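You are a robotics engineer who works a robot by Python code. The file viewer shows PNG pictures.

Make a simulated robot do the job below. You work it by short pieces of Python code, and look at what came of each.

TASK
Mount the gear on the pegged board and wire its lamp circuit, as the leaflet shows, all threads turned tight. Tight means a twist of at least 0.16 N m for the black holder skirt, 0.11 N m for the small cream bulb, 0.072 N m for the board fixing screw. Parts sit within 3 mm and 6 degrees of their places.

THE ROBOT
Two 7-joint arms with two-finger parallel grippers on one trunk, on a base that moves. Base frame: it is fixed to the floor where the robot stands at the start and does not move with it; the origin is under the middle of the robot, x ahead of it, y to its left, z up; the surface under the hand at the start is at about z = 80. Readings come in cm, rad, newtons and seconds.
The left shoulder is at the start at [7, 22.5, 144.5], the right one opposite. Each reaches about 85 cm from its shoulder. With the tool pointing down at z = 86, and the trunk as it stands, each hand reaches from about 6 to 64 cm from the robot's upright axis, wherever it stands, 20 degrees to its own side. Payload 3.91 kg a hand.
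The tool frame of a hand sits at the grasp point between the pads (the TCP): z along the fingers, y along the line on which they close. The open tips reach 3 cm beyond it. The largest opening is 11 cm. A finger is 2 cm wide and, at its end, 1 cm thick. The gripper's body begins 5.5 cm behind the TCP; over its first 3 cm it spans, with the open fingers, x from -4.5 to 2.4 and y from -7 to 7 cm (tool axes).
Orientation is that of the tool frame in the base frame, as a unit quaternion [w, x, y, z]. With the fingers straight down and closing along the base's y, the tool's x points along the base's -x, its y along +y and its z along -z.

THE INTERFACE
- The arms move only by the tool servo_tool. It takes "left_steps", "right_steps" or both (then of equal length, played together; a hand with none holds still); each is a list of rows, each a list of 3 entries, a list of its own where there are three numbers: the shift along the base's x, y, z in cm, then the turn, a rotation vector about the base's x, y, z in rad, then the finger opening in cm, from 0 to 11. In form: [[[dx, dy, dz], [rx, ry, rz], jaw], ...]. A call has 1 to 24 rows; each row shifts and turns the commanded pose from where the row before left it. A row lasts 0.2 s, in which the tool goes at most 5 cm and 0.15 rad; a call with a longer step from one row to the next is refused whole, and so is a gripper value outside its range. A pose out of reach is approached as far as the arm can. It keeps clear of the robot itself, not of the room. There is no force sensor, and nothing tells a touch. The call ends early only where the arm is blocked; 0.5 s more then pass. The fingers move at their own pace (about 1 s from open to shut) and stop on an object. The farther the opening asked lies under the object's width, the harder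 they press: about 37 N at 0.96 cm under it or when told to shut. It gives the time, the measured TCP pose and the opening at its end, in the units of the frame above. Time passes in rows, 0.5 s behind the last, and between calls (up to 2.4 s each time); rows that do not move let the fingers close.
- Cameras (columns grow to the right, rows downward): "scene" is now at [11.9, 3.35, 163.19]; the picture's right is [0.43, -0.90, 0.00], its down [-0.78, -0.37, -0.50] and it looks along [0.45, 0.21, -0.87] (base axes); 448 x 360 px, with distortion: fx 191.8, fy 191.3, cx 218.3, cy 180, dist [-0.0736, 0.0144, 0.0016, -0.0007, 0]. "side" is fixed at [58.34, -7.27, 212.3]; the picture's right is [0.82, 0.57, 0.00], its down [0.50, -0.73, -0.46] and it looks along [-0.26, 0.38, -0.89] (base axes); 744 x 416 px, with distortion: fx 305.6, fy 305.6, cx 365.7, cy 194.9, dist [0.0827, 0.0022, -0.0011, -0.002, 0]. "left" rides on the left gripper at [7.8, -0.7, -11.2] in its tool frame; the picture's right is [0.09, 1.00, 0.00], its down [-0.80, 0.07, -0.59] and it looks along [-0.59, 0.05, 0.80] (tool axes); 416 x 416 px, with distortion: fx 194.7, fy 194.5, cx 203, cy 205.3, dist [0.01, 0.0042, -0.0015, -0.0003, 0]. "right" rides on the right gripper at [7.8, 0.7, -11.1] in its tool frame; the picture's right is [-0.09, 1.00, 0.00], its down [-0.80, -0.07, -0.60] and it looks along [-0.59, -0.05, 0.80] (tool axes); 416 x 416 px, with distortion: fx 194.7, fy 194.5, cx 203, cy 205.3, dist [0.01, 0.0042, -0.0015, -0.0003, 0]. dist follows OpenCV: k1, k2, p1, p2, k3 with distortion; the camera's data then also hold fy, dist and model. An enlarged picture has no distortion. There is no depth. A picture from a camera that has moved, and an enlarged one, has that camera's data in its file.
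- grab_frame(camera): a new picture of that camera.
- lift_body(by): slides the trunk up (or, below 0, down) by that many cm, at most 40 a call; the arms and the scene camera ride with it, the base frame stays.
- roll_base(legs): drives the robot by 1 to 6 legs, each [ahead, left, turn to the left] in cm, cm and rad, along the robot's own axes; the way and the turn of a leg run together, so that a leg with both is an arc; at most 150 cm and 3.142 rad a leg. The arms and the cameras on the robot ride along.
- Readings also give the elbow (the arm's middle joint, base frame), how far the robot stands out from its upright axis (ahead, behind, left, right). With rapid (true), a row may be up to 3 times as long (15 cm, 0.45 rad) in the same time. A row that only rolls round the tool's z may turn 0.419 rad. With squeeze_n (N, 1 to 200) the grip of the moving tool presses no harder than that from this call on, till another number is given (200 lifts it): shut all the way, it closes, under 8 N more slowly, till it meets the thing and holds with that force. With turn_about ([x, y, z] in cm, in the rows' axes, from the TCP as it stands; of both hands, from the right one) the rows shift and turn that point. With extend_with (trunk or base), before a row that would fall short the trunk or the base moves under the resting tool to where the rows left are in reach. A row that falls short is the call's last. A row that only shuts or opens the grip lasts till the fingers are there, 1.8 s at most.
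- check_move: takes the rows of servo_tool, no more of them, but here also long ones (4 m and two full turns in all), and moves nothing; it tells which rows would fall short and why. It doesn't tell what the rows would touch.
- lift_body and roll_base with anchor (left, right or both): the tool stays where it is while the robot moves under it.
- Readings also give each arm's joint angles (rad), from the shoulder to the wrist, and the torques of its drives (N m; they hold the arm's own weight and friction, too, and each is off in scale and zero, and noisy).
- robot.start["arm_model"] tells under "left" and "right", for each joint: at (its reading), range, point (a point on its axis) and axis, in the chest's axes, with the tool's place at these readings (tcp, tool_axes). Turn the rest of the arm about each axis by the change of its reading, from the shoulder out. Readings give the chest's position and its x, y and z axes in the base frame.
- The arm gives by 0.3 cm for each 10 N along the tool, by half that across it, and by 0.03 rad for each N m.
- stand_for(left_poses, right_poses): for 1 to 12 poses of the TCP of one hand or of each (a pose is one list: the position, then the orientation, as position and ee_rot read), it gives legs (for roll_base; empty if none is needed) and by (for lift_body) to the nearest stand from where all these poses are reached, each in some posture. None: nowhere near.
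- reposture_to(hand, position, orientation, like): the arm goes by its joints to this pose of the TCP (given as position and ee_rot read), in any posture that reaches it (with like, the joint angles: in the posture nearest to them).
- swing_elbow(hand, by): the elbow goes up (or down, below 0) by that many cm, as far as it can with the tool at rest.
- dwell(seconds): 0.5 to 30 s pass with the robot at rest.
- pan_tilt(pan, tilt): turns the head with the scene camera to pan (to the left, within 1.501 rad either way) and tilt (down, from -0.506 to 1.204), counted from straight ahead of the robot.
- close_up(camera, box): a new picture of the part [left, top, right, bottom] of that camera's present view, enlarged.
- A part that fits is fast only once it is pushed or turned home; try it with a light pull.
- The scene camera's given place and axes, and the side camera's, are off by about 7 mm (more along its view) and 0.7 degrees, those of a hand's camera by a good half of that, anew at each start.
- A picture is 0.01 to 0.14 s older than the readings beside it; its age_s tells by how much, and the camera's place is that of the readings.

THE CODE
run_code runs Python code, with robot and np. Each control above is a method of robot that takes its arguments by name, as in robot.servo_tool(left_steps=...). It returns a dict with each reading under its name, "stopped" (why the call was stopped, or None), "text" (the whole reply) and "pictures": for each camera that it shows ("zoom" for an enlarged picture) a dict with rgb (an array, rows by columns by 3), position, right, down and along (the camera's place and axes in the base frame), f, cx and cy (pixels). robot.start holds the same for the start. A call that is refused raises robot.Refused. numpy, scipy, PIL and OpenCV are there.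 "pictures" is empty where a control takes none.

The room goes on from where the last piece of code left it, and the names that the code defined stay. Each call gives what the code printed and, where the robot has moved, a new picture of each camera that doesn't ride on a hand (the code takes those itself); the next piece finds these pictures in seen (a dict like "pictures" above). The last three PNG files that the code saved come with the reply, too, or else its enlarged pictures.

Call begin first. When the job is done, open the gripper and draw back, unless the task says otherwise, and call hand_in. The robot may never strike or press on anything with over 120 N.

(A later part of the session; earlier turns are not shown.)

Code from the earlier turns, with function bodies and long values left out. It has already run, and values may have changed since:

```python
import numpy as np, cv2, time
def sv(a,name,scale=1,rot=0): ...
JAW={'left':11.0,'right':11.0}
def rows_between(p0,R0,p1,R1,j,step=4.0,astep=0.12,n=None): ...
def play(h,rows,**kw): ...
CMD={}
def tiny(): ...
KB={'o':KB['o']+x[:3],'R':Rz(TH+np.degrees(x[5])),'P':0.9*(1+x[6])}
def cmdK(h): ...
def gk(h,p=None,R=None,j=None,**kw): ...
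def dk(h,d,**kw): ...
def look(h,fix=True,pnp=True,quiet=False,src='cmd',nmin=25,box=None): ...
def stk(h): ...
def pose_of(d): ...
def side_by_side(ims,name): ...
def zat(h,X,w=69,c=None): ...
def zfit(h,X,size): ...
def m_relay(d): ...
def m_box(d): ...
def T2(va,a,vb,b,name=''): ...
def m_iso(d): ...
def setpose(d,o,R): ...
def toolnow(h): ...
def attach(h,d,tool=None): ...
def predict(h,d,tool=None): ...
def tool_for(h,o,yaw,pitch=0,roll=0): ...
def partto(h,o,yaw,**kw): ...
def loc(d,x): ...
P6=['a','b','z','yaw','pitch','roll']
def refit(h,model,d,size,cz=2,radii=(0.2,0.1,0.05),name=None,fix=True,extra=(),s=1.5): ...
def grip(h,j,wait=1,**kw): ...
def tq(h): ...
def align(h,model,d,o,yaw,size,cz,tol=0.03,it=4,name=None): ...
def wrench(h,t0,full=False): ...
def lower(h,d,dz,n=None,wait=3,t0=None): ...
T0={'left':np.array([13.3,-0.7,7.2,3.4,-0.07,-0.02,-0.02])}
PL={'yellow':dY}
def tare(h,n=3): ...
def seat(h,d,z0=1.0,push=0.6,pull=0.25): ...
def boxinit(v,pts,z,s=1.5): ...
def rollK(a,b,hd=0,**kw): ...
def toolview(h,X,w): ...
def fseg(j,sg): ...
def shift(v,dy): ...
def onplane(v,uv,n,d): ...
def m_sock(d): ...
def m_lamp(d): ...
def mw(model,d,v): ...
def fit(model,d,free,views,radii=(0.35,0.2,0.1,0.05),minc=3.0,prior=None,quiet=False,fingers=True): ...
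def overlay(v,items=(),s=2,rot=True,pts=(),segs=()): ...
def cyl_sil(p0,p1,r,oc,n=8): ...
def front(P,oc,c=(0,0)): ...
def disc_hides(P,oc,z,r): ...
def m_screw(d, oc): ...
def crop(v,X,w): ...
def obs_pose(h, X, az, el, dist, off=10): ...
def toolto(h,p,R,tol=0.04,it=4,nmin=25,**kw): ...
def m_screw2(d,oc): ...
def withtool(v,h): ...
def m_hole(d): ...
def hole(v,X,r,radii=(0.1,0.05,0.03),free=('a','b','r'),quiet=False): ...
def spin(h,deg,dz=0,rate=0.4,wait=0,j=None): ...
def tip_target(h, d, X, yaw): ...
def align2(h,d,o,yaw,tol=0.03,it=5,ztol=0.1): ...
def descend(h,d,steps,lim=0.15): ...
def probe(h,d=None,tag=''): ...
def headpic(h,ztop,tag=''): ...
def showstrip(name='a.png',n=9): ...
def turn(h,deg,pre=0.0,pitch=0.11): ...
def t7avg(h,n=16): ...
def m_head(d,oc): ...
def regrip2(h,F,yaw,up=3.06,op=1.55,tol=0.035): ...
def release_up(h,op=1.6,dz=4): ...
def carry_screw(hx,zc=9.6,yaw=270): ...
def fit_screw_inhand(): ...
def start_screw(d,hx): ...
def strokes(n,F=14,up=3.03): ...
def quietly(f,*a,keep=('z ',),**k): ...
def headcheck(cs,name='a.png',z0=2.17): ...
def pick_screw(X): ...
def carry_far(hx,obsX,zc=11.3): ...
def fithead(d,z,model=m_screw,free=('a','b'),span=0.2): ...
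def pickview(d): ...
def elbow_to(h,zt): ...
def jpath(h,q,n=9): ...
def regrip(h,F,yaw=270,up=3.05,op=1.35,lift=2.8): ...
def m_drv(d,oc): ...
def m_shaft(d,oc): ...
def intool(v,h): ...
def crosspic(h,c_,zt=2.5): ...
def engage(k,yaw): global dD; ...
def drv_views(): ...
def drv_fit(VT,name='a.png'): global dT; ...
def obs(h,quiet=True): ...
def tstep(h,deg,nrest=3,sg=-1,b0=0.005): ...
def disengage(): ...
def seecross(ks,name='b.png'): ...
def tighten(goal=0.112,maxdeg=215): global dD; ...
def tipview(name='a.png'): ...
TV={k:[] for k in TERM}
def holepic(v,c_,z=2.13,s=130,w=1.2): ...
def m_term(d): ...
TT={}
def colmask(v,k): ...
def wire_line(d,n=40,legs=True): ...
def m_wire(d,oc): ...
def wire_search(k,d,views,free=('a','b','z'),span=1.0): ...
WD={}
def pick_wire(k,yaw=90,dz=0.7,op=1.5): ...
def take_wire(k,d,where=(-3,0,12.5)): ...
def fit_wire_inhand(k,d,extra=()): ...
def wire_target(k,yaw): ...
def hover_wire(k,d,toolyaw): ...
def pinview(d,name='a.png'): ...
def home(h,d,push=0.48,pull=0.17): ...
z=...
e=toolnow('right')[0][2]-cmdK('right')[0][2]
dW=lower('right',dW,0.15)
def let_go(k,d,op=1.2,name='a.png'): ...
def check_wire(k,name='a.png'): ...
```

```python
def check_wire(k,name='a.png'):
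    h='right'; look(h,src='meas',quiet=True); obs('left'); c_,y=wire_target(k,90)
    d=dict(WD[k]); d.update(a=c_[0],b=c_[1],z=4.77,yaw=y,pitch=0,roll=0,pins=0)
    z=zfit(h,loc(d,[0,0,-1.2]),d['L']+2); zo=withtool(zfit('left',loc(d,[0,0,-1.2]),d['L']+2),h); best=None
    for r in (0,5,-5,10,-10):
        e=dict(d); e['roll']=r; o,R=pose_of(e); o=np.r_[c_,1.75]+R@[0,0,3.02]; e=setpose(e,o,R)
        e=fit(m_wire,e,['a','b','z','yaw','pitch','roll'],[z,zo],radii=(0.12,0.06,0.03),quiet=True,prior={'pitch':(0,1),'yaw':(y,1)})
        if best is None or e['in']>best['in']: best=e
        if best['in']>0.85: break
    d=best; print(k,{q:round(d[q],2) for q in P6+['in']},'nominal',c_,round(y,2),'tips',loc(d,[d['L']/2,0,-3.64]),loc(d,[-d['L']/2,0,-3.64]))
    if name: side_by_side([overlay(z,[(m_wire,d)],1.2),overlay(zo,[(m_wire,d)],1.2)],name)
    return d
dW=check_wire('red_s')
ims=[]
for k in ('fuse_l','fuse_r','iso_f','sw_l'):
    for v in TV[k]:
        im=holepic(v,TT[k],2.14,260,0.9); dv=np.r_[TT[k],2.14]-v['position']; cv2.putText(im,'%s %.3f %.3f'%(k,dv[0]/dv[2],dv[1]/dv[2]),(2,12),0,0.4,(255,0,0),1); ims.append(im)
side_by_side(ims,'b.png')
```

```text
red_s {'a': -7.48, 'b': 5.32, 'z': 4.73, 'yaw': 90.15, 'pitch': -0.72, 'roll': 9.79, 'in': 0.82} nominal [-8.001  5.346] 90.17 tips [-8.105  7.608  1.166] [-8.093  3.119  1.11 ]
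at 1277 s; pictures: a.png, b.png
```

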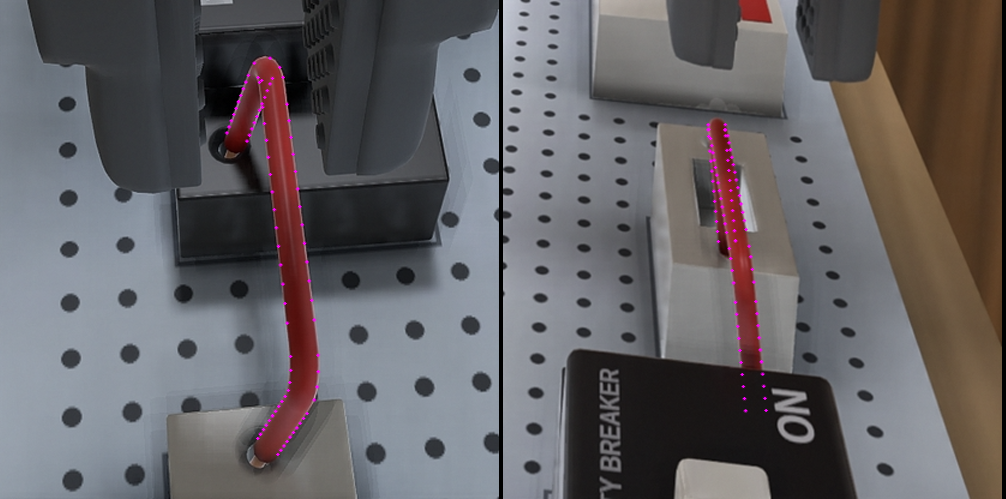

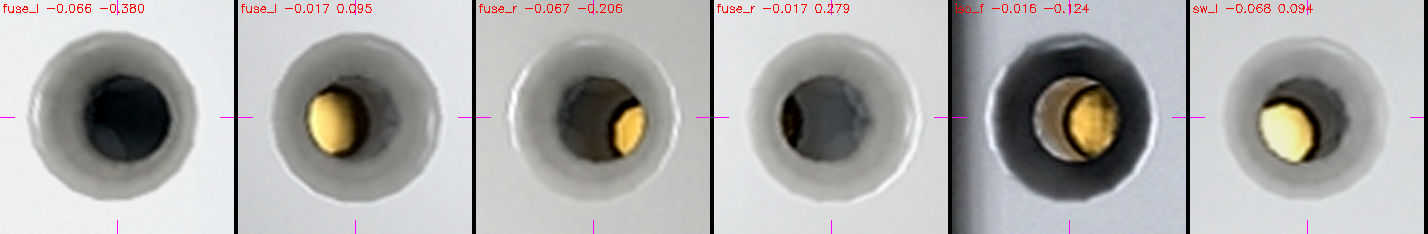

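```python
def regrip_wire(k,toolyaw=90,dz=0.75,op=1.9):
    h='right'; c_,y=wire_target(k,toolyaw)
    toolto(h,np.r_[c_,9.5],y,tol=0.1,j=op); toolto(h,np.r_[c_,4.78+3-dz],y,tol=0.04,step=1)
    tare(h,2); grip(h,0,2,squeeze_n=200); look(h,fix=False,quiet=True,src='meas')
    d=dict(WD[k]); d.update(a=c_[0],b=c_[1],z=4.78,yaw=y,pitch=0,roll=0,pins=0); attach(h,d); return d
def wire_state(d,name=None):
    h='right'; sg=1 if (loc(d,[1,0,0])-loc(d,[0,0,0]))@toolnow(h)[1][:,0]>0 else -1
    z=zat(h,loc(d,[sg*d['L']/2,0,-1.4])); e=fit(m_wire,d,['a','b','roll'],[z],radii=(0.12,0.06,0.03),quiet=True)
    print('   seen bar',np.round([e['a'],e['b'],e['z']],3),'roll %.2f in %.2f'%(e['roll'],e['in']))
    if name: sv(overlay(z,[(m_wire,e)],1.2),name)
    return e
def press(d,c_,depths):
    h='right'
    for D in depths:
        pt=toolnow(h)[0]; pc=cmdK(h)[0]; lat=c_-np.array([d['a'],d['b']]); lat=np.where(np.abs(lat)>0.03,lat,0)
        p,R=CMD[h]; dv=KB['R']@np.r_[lat,(pt[2]-D)-pc[2]]
        r=play(h,rows_between(p,R,p+dv,R,JAW[h],n=2)+[[[0,0,0],[0,0,0],float(JAW[h])]]*2); CMD[h]=(p+dv,R)
        if r['stopped']: print(r['text'])
        look(h,fix=False,quiet=True,src='meas'); d=predict(h,d)
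        print('part',pose_of(d)[0],np.round([d['yaw'],d['pitch'],d['roll']],2),'tool-cmd',toolnow(h)[0]-cmdK(h)[0],'F',np.round(wrench(h,T0[h]),1))
    return d
dW=regrip_wire('red_s'); e=wire_state(dW); c_,y=wire_target('red_s',90)
dW=press(dW,c_,[0.1,0.3,0.3,0.5,0.5,0.7,0.7]); e=wire_state(dW,'a.png')
```

```text
toolto err [-0.076  0.015 -0.019] n 238 tries 1
toolto err [-0.051  0.049  0.006] n 217 tries 4
right jaw 0.2
   seen bar [-8.018  5.248  4.78 ] roll 0.51 in 1.00
part [-8.     5.346  4.779] [90.18 -0.01  0.03] tool-cmd [ 0.036 -0.016  0.099] F [0.2 0.6 2.2]
part [-7.999  5.345  4.774] [90.18 -0.01  0.04] tool-cmd [ 0.038 -0.017  0.295] F [ 0.4 -1.   7.5]
part [-7.998  5.345  4.774] [90.18 -0.    0.03] tool-cmd [ 0.038 -0.016  0.3  ] F [-0.2 -0.3  7.8]
part [-7.995  5.346  4.773] [90.2   0.02  0.03] tool-cmd [ 0.041 -0.015  0.498] F [ 0.5 -0.4 11.3]
part [-7.995  5.346  4.773] [90.2   0.01  0.02] tool-cmd [ 0.041 -0.015  0.5  ] F [-0.5 -1.8 12.9]
part [-7.997  5.345  4.768] [90.23  0.02 -0.02] tool-cmd [ 0.038 -0.016  0.695] F [-1.4 -3.1 21.4]
part [-7.996  5.344  4.768] [90.24  0.01 -0.01] tool-cmd [ 0.039 -0.017  0.7  ] F [-0.9 -2.3 20.7]
   seen bar [-8.015  5.245  4.768] roll 0.61 in 1.00
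at 1290 s; pictures: scene, side, a.png
```

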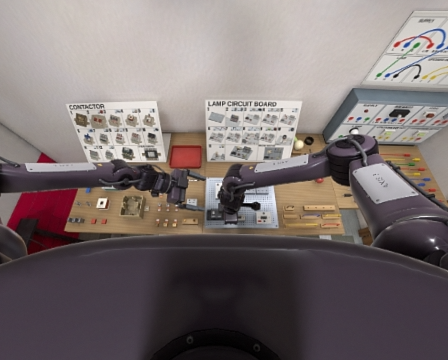

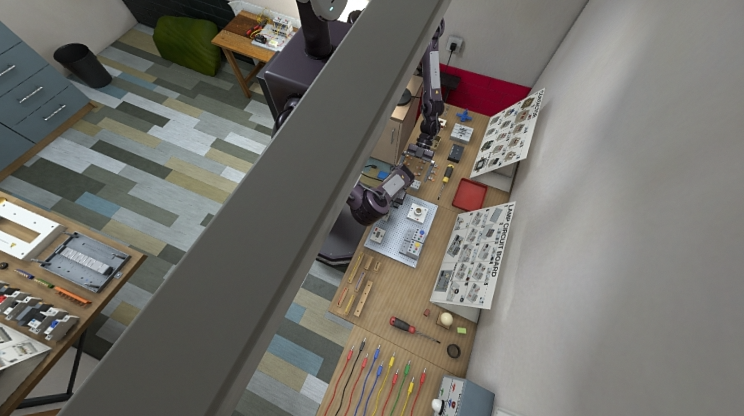

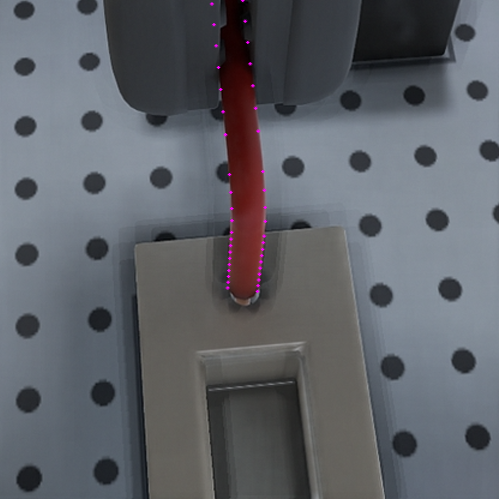

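```python
import inspect
print(stk() if False else '')
print(toolnow('right')[0], cmdK('right')[0])
dW=lower('right',dW,-0.4)
dW=lower('right',dW,-0.3)
e=wire_state(dW)
for i in range(3):
    dW=lower('right',dW,-0.05)
    print(toolnow('right')[0])
e=wire_state(dW,'a.png')
```

```text
[-8.013  5.378  7.021] [-8.052  5.395  6.32 ]
part [-7.997  5.344  4.773] [90.2  -0.02  0.03] tool-cmd [ 0.04  -0.018  0.305] n 240 F [-0.4 -1.9 10.5]
part [-7.999  5.344  4.779] [90.17 -0.05  0.03] tool-cmd [ 0.037 -0.02   0.011] n 241 F [1.3 0.8 1.3]
   seen bar [-8.017  5.252  4.779] roll 0.48 in 1.00
part [-8.     5.345  4.782] [90.18 -0.05  0.04] tool-cmd [ 0.037 -0.019 -0.036] n 242 F [-0.1 -0.3 -0.3]
[-8.014  5.376  7.035]
part [-7.999  5.345  4.782] [90.18 -0.05  0.05] tool-cmd [ 0.038 -0.019 -0.086] n 242 F [ 0.5 -0.3 -0.8]
[-8.013  5.377  7.035]
part [-7.999  5.346  4.785] [90.18 -0.04  0.06] tool-cmd [ 0.039 -0.017 -0.133] n 241 F [-0.6 -0.3 -3.7]
[-8.013  5.378  7.037]
   seen bar [-8.016  5.247  4.785] roll 0.54 in 1.00
at 1295 s; pictures: scene, side, a.png
```

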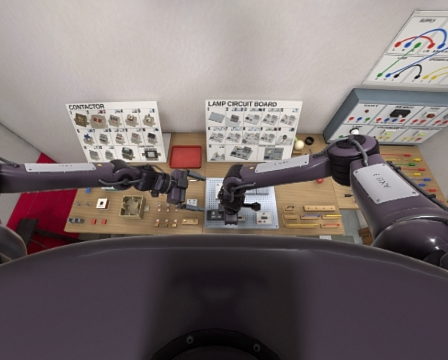

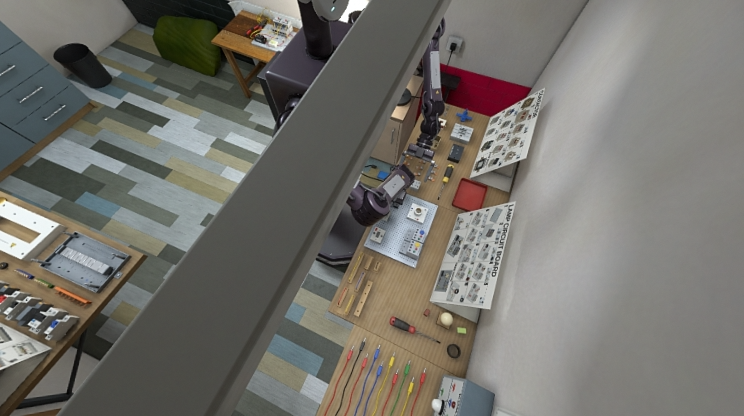

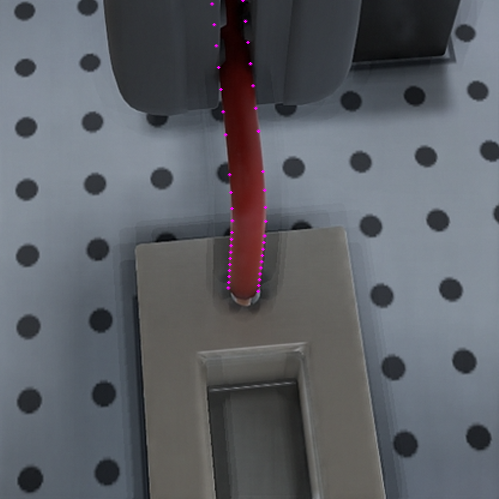

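```python
dW=lower('right',dW,0.45)
dW=lower('right',dW,-0.3)
dchk=let_go('red_s',dW)
```

```text
part [-7.995  5.344  4.769] [90.23 -0.    0.02] tool-cmd [ 0.041 -0.017  0.301] n 242 F [-1.5 -1.4  9.4]
part [-7.996  5.345  4.778] [90.19 -0.03  0.04] tool-cmd [ 0.041 -0.017  0.011] n 240 F [ 0.  -0.2  2. ]
red_s {'a': -8.02, 'b': 5.38, 'z': 4.8, 'yaw': 90.25, 'pitch': 0.4, 'roll': 0.14, 'in': 0.9} nominal [-8.001  5.346] 90.17 tips [-8.034  7.604  1.142] [-8.014  3.115  1.173]
at 1300 s; pictures: scene, side, a.png
```

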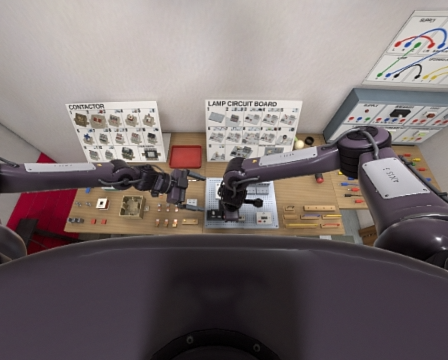

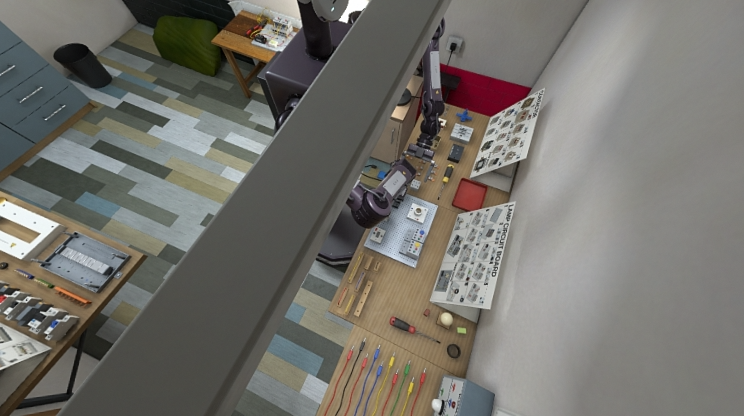

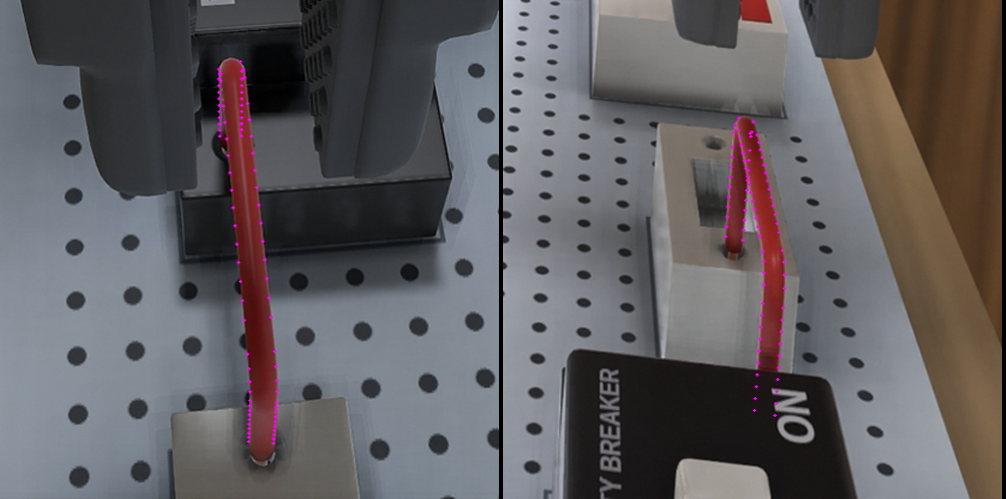

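```python
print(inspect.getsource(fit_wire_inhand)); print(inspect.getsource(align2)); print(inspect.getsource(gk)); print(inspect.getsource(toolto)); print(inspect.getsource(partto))
print(WD['red_l'], stk('right') if False else '')
dW=pick_wire('red_l')
```

```text
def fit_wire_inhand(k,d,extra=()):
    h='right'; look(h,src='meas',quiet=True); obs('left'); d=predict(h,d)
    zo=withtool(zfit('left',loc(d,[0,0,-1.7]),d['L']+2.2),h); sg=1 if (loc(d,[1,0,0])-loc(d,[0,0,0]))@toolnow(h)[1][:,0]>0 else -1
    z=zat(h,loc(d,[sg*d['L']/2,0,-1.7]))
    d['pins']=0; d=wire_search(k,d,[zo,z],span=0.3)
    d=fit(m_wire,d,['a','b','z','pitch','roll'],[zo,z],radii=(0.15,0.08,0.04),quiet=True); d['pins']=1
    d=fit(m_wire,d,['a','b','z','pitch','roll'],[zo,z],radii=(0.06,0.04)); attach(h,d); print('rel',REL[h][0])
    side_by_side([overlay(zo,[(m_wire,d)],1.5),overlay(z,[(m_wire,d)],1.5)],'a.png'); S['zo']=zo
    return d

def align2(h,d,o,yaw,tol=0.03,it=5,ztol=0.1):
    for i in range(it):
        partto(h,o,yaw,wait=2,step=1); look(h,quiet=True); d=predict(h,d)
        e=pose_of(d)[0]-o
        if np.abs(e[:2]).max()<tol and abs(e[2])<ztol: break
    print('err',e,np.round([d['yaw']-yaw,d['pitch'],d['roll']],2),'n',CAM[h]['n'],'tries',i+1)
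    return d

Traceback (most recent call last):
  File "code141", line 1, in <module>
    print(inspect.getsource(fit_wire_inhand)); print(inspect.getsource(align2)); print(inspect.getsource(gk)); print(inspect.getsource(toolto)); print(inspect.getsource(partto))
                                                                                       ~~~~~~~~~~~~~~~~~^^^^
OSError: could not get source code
at 1300 s; pictures: none, as the robot has not moved
```

```python
import re
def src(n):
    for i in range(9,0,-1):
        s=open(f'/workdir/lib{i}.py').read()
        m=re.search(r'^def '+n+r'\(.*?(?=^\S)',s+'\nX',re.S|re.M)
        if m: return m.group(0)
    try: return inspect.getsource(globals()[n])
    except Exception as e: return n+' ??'
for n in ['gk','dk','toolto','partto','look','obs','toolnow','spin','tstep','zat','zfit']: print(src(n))
dW=pick_wire('red_l')
```

```text
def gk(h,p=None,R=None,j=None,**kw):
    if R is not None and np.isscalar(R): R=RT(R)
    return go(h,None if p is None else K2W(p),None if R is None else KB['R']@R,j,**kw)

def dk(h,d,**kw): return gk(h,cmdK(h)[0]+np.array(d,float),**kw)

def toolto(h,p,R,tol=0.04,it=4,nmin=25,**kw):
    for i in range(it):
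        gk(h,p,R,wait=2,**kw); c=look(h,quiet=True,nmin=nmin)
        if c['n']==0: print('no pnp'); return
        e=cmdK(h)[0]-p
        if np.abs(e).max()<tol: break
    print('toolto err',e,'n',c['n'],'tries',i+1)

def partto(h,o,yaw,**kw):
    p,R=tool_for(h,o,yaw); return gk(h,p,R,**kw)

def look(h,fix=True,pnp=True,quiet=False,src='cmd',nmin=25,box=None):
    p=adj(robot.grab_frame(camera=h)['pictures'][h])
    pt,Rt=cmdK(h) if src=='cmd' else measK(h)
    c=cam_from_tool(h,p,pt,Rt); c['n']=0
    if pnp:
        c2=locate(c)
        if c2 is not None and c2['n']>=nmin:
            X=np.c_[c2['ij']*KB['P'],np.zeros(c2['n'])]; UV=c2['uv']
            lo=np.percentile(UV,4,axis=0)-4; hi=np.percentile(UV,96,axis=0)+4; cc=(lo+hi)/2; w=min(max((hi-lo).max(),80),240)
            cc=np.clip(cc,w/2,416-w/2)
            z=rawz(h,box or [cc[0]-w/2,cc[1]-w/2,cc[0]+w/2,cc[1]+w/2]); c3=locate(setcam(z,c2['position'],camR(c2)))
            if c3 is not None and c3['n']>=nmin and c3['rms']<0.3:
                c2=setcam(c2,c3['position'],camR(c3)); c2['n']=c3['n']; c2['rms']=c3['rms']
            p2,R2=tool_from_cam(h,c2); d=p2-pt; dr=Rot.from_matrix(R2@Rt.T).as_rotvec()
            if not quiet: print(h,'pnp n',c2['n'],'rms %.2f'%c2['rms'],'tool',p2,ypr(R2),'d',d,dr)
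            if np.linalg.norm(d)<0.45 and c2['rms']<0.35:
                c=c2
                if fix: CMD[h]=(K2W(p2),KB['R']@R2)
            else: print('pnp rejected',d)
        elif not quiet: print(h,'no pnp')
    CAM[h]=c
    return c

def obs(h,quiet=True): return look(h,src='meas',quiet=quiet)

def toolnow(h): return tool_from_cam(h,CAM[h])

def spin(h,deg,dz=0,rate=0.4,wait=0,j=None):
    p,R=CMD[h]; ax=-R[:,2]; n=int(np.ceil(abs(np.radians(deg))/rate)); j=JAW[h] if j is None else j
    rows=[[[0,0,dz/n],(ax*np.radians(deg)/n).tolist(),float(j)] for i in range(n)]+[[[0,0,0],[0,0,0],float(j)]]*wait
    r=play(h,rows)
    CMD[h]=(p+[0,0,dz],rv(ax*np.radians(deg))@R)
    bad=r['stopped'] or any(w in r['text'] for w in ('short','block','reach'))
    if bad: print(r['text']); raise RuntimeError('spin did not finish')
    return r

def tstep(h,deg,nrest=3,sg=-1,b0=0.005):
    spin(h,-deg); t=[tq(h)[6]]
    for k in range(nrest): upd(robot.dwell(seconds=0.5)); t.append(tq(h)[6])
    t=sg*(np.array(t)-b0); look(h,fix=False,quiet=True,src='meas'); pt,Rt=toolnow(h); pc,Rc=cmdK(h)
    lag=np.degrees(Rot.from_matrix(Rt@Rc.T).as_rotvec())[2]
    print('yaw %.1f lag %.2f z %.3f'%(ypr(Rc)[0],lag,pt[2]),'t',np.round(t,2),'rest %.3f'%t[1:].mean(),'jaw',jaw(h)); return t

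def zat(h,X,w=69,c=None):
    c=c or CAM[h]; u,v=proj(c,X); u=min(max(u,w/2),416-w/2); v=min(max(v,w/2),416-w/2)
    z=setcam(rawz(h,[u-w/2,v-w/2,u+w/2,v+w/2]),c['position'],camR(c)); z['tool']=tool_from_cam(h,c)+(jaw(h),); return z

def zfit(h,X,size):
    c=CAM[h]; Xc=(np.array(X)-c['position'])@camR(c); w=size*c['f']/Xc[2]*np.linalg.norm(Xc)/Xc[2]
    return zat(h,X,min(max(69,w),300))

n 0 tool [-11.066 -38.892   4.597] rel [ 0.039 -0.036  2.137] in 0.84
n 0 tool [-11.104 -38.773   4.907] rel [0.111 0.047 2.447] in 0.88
at 1307 s; pictures: scene, side, a.png
```

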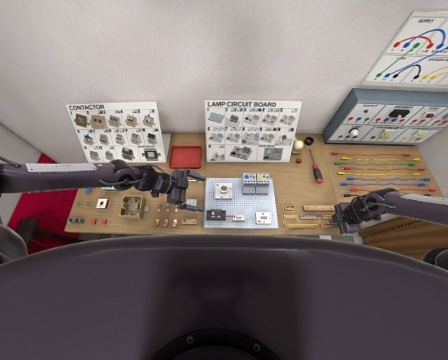

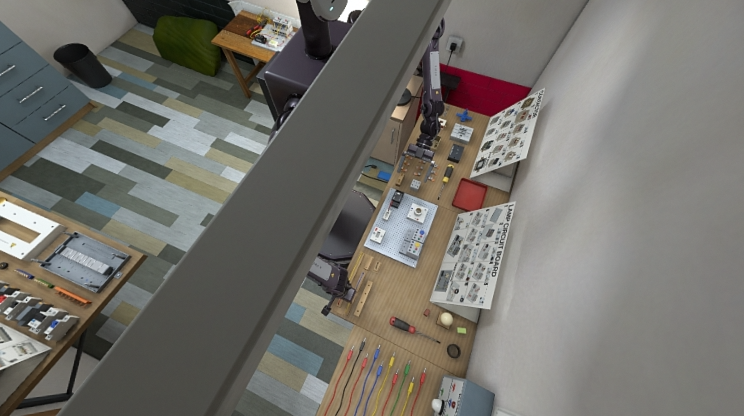

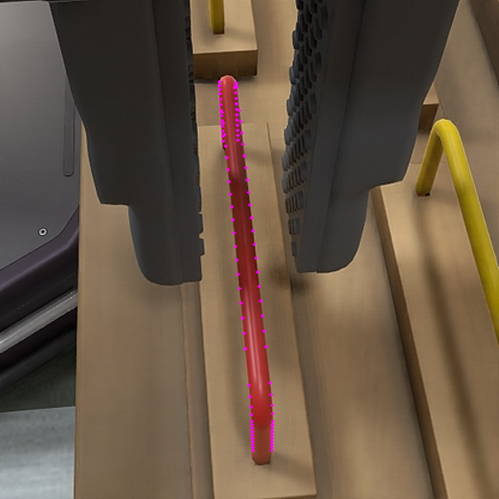

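```python
dk('right',[0,0,-0.1],wait=1)
dW=take_wire('red_l',dW)
```

```text
right jaw 0.21
fit {'a': -2.92, 'b': 0.079, 'z': 10.22, 'pitch': 0.034, 'roll': -0.746} n 157/160 med 0.006 in 0.97
rel [ 0.121 -0.008  2.307]
at 1317 s; pictures: scene, side, a.png
```

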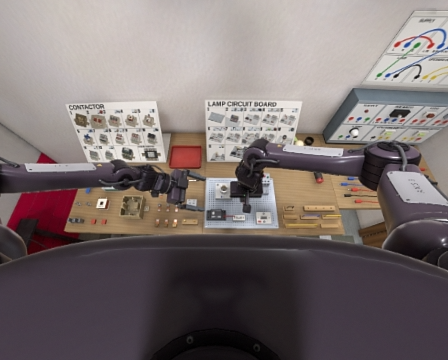

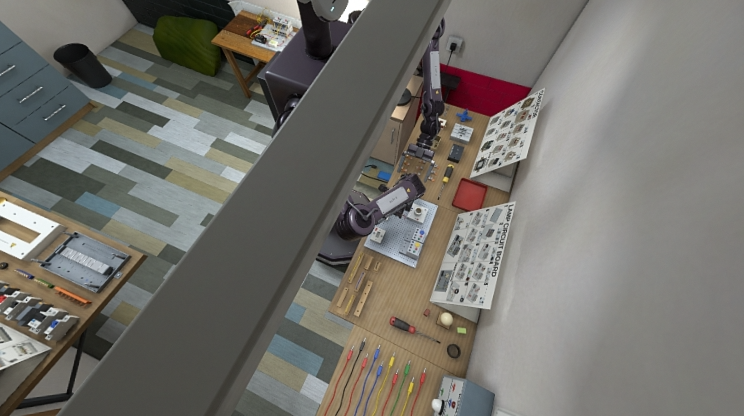

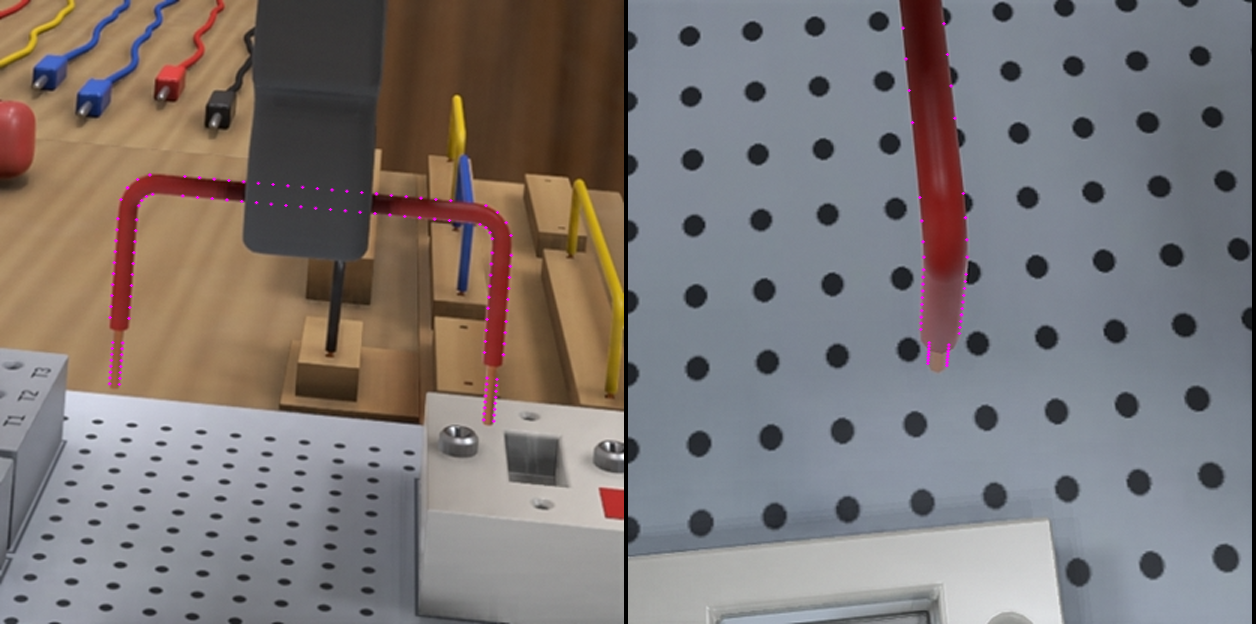

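```python
dW=hover_wire('red_l',dW,90)
```

```text
err [-0.017 -0.016  0.042] [ 0.09  0.06 -0.08] n 233 tries 2
at 1322 s; pictures: scene, side, a.png
```

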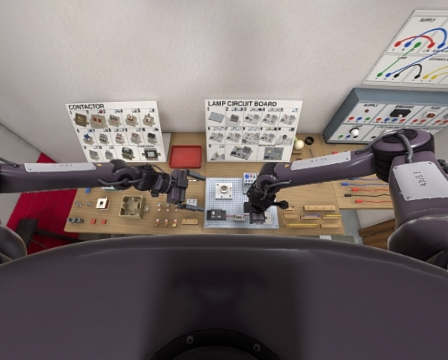

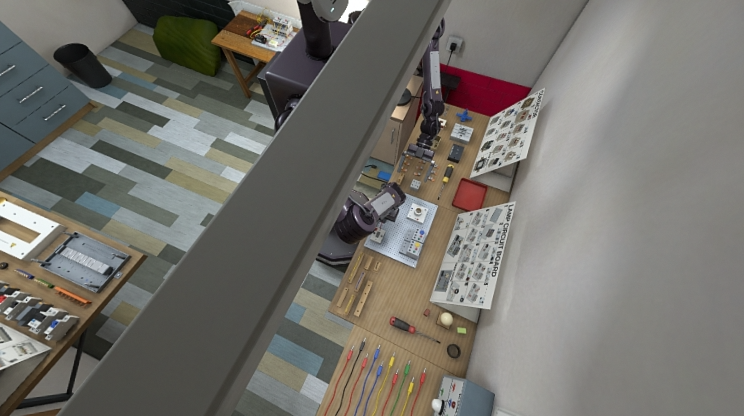

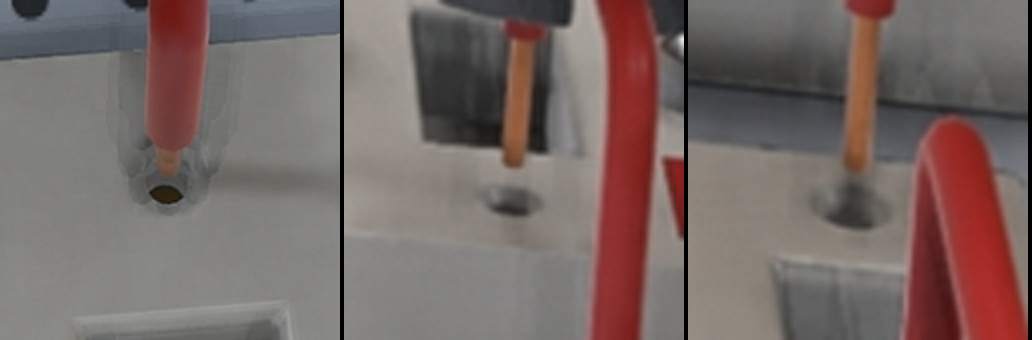

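```python
tare('right',2)
c_,y=wire_target('red_l',90)
dW=descend('right',dW,[0.3,0.2,0.25,0.25,0.2,0.15,0.15,0.1],lim=0.2)
e=wire_state(dW,'a.png')
```

```text
part [-7.986 -3.973  5.701] [90.31  0.07 -0.06] tool-cmd [ 0.003 -0.005 -0.021] n 232 F [ 0.7  1.  -1.3]
part [-7.996 -3.964  5.529] [90.29  0.06 -0.05] tool-cmd [-0.008  0.003  0.007] n 234 F [ 1.1  1.6 -0.6]
part [-8.026 -4.03   5.257] [90.28  0.06 -0.06] tool-cmd [-0.038 -0.063 -0.015] n 230 F [ 0.8  0.8 -1.7]
part [-7.918 -3.969  4.995] [90.28  0.07 -0.08] tool-cmd [ 0.07  -0.001 -0.027] n 230 F [ 1.1  1.1 -0.7]
part [-7.977 -3.979  4.786] [90.28  0.09 -0.09] tool-cmd [ 0.01  -0.011 -0.037] n 229 F [-0.4 -1.6  1.8]
part [-7.932 -3.967  4.752] [90.3   0.03 -0.12] tool-cmd [ 0.053 -0.001  0.08 ] n 230 F [1.9 1.4 1. ]
part [-7.931 -3.967  4.75 ] [90.29  0.04 -0.21] tool-cmd [ 0.051 -0.     0.228] n 230 F [1.9 0.5 5.2]
resistance
   seen bar [-7.932 -3.938  4.75 ] roll -0.01 in 0.90
at 1328 s; pictures: scene, side, a.png
```

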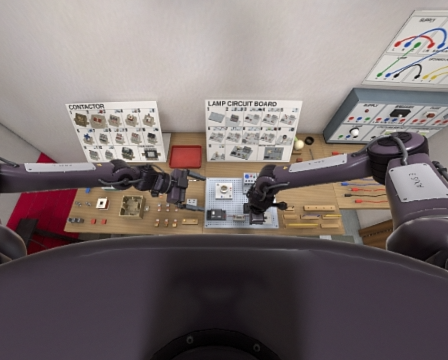

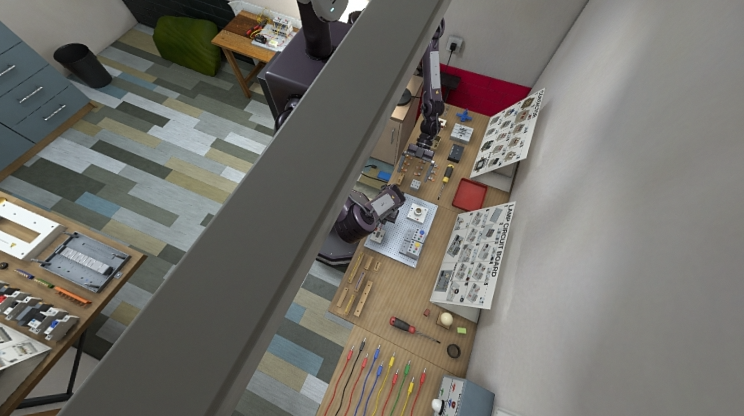

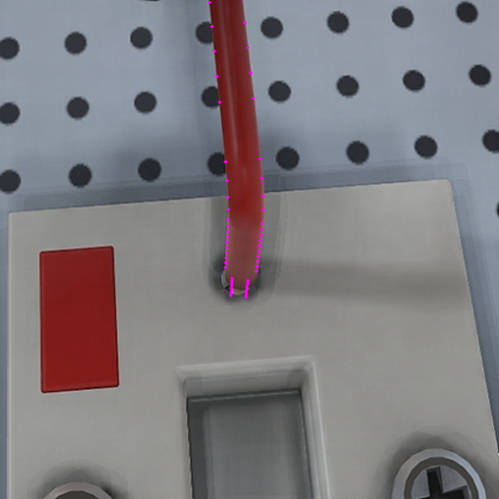

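```python
def fasten(k,d,c_,depths=(0.4,0.55,0.7),pull=0.12):
    h='right'
    d=press(d,c_,depths); wire_state(d)
    over=toolnow(h)[0][2]-cmdK(h)[0][2]
    d=lower(h,d,-over*0.55,wait=2); over=toolnow(h)[0][2]-cmdK(h)[0][2]
    d=lower(h,d,-over,wait=2); z0=toolnow(h)[0][2]
    for i in range(4):
        d=lower(h,d,-0.04,wait=2); over=toolnow(h)[0][2]-cmdK(h)[0][2]
        if over<-pull+0.02 or toolnow(h)[0][2]-z0>0.06: break
    held=toolnow(h)[0][2]-z0<0.03 and over<-0.07
    print('rise %.3f over %.3f held'%(toolnow(h)[0][2]-z0,over),held); wire_state(d,'a.png')
    return d,held
dW,held=fasten('red_l',dW,c_)
```

```text
part [-7.929 -3.963  4.749] [90.29  0.1  -0.24] tool-cmd [0.091 0.006 0.399] F [ 1.1 -1.5 11.7]
part [-7.928 -3.962  4.749] [90.31  0.12 -0.24] tool-cmd [0.133 0.008 0.549] F [ 0.8 -2.7 14.7]
part [-7.93  -3.959  4.747] [90.3   0.16 -0.29] tool-cmd [0.172 0.012 0.699] F [ 0.5 -5.2 21.4]
   seen bar [-7.931 -3.928  4.747] roll 0.09 in 0.88
part [-7.931 -3.961  4.753] [90.3   0.14 -0.06] tool-cmd [0.18  0.009 0.32 ] n 229 F [ 2.3 -3.2 10.4]
part [-7.934 -3.963  4.754] [90.28  0.1  -0.07] tool-cmd [0.176 0.006 0.002] n 229 F [ 2.8 -1.8  2.8]
part [-7.938 -3.963  4.753] [90.28  0.12 -0.07] tool-cmd [ 0.172  0.007 -0.04 ] n 229 F [ 3.6 -0.9  0.4]
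part [-7.937 -3.964  4.755] [90.27  0.1  -0.07] tool-cmd [ 0.173  0.005 -0.078] n 229 F [ 2.5 -1.6  0.1]
part [-7.941 -3.963  4.753] [90.28  0.11 -0.06] tool-cmd [ 0.169  0.006 -0.119] n 229 F [ 3.9 -0.6 -2.2]
rise -0.001 over -0.119 held True
   seen bar [-7.94  -3.936  4.753] roll -0.02 in 0.88
at 1335 s; pictures: scene, side, a.png
```

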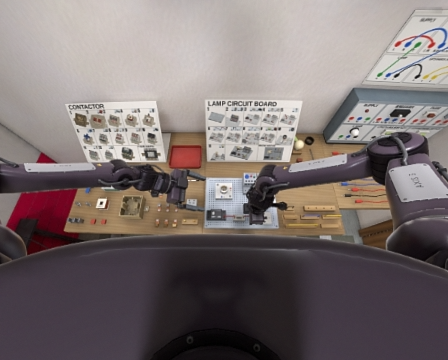

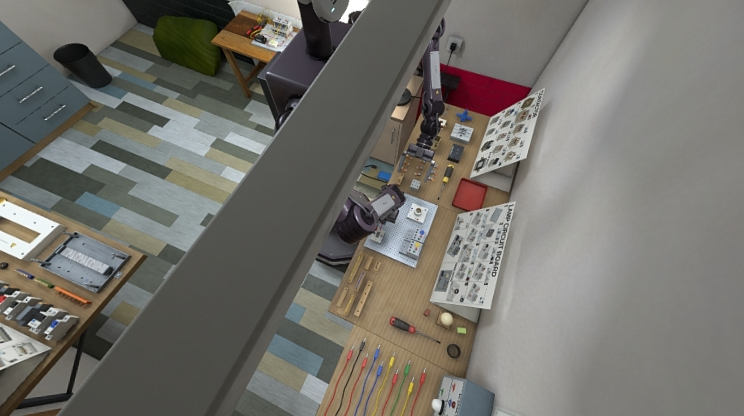

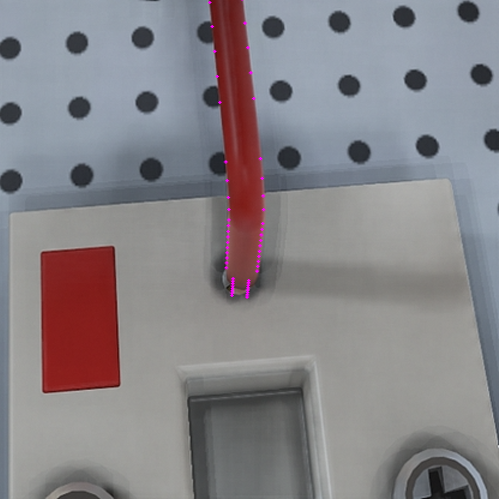

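```python
def unload(h,extra=0.0):
    look(h,fix=False,quiet=True,src='meas'); e=toolnow(h)[0]-cmdK(h)[0]; e[2]-=extra
    p,R=CMD[h]; dv=KB['R']@e
    r=play(h,rows_between(p,R,p+dv,R,JAW[h],n=1)+[[[0,0,0],[0,0,0],float(JAW[h])]]*1); CMD[h]=(p+dv,R)
unload('right',0.3); unload('right',0.0)
dchk=let_go('red_l',dW)
```

```text
red_l {'a': -7.94, 'b': -3.89, 'z': 4.79, 'yaw': 90.4, 'pitch': -0.04, 'roll': 0.1, 'in': 0.85} nominal [-7.97  -3.952] 90.2 tips [-7.969 -0.635  1.152] [-7.923 -7.135  1.148]
at 1338 s; pictures: scene, side, a.png
```

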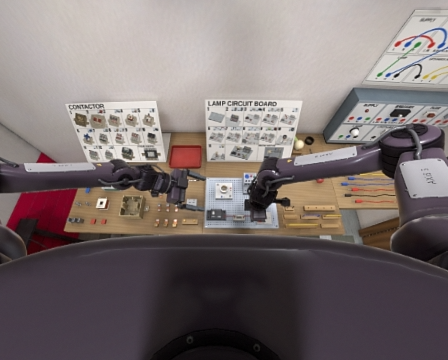

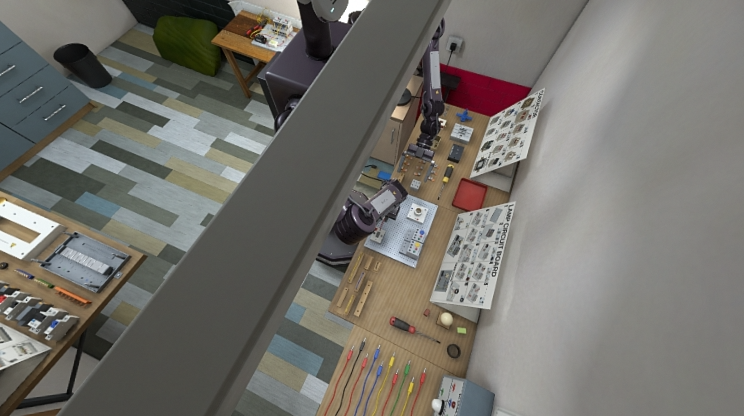

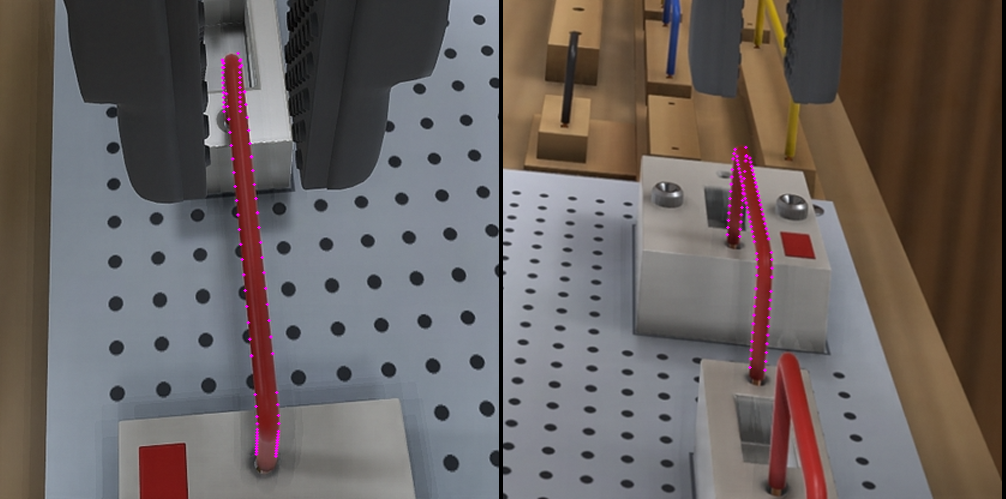

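```python
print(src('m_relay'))
print(WD['black'])
dW=pick_wire('black',dz=0.55)
```

```text
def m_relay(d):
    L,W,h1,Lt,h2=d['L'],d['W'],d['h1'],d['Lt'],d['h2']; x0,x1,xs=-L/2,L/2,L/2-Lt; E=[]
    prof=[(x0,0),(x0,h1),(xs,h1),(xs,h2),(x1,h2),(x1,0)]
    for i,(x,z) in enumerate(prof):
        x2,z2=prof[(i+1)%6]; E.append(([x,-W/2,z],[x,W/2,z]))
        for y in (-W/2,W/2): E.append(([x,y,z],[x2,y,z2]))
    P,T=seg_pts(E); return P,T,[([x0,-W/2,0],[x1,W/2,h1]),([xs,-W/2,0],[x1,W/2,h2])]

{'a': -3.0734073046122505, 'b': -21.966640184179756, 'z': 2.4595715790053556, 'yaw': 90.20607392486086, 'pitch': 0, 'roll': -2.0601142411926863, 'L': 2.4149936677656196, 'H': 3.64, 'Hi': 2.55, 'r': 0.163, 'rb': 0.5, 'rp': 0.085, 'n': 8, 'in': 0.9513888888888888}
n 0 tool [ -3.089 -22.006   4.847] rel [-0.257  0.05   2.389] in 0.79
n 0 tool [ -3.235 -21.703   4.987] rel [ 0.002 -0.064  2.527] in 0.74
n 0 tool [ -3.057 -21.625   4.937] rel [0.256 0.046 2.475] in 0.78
at 1344 s; pictures: scene, side, a.png
```

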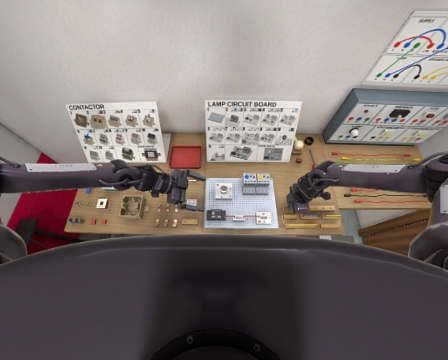

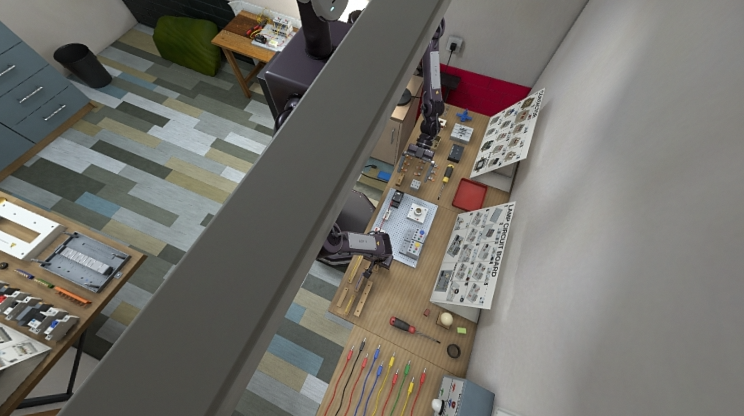

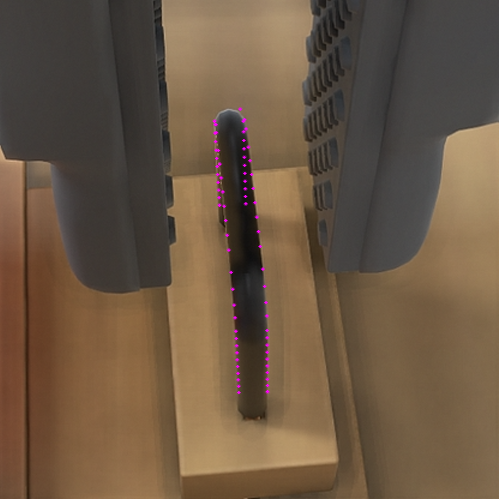

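```python
dk('right',[0,-0.22,0],wait=2)
look('right',src='meas',quiet=True,fix=False)
e=dict(WD['black']); pt,Rt=toolnow('right'); e.update(a=pt[0],b=pt[1],roll=0); attach('right',e); print(pt)
dW=take_wire('black',e)
```

```text
[ -3.103 -22.023   4.927]
right jaw 0.23
fit {'a': -3.077, 'b': 0.116, 'z': 9.924, 'pitch': 0.317, 'roll': -0.224} n 109/109 med 0.007 in 0.95
rel [ 0.069 -0.004  2.513]
at 1353 s; pictures: scene, side, a.png
```

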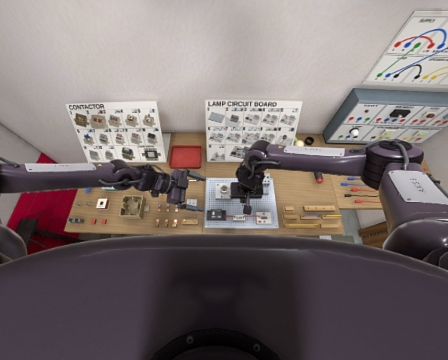

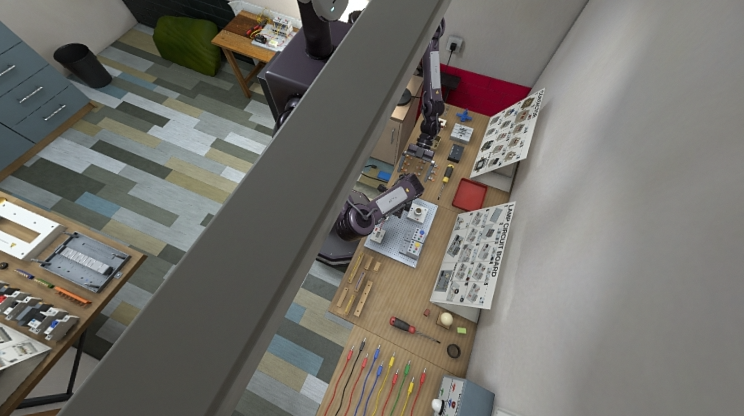

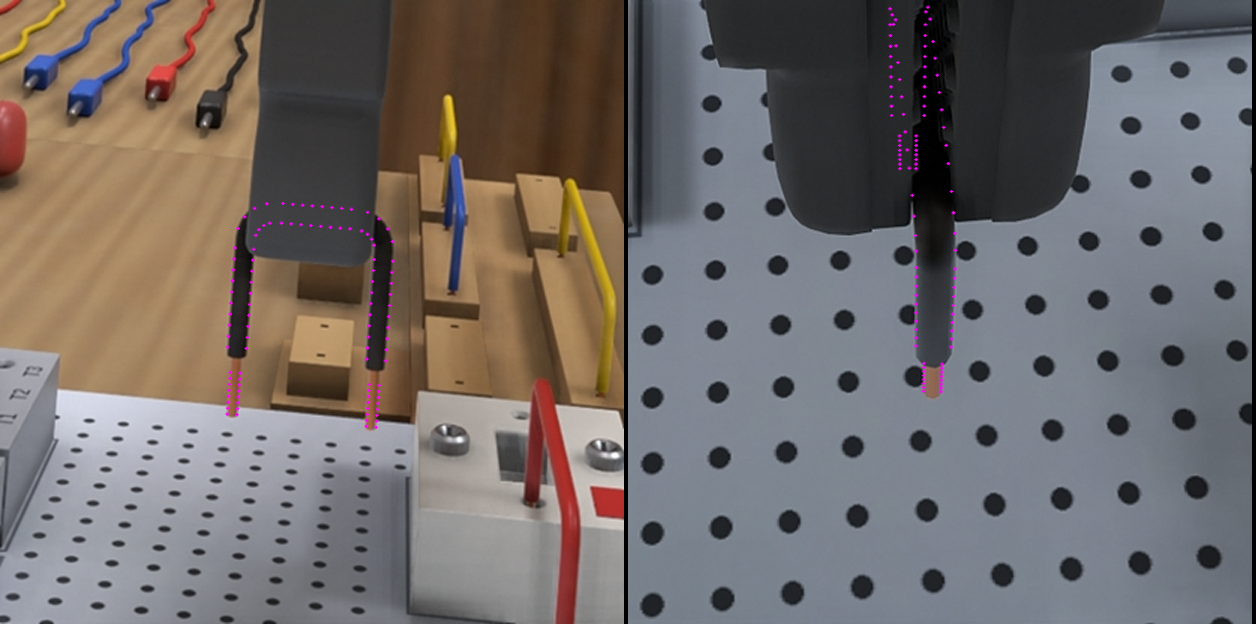

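```python
h='right'; c_,y=wire_target('black',90); print(c_,y)
partto(h,np.r_[c_[0]-0.6,c_[1],11],y,check=True,wait=2); look(h,src='meas')
partto(h,np.r_[c_[0]-0.6,c_[1],6.9],y,check=True,wait=2); look(h,src='meas')
dW=align2(h,dW,np.r_[c_,2.14+dW['H']+0.25],y,tol=0.04,it=6)
obs('left')
X=np.r_[c_+[0.8,0],5.5]
zo=zfit('left',X,8); z=zfit(h,X,8)
side_by_side([overlay(zo,[],1.5),overlay(z,[],1.5)],'b.png')
pinview(dW)
```

```text
[ 4.513 -6.999] 90.24685238190077
right pnp n 257 rms 0.17 tool [ 3.939 -6.94  13.572] [89.727 -0.675  0.02 ] d [ 0.11  -0.058  0.005] [ 0.    -0.001 -0.001]
right pnp n 216 rms 0.22 tool [ 3.968 -6.901  9.364] [89.746 -0.615  0.427] d [-0.043  0.097  0.007] [ 0.002 -0.     0.001]
err [-0.011  0.03  -0.   ] [-0.11  0.36  0.01] n 214 tries 4
at 1360 s; pictures: scene, side, b.png, a.png
```

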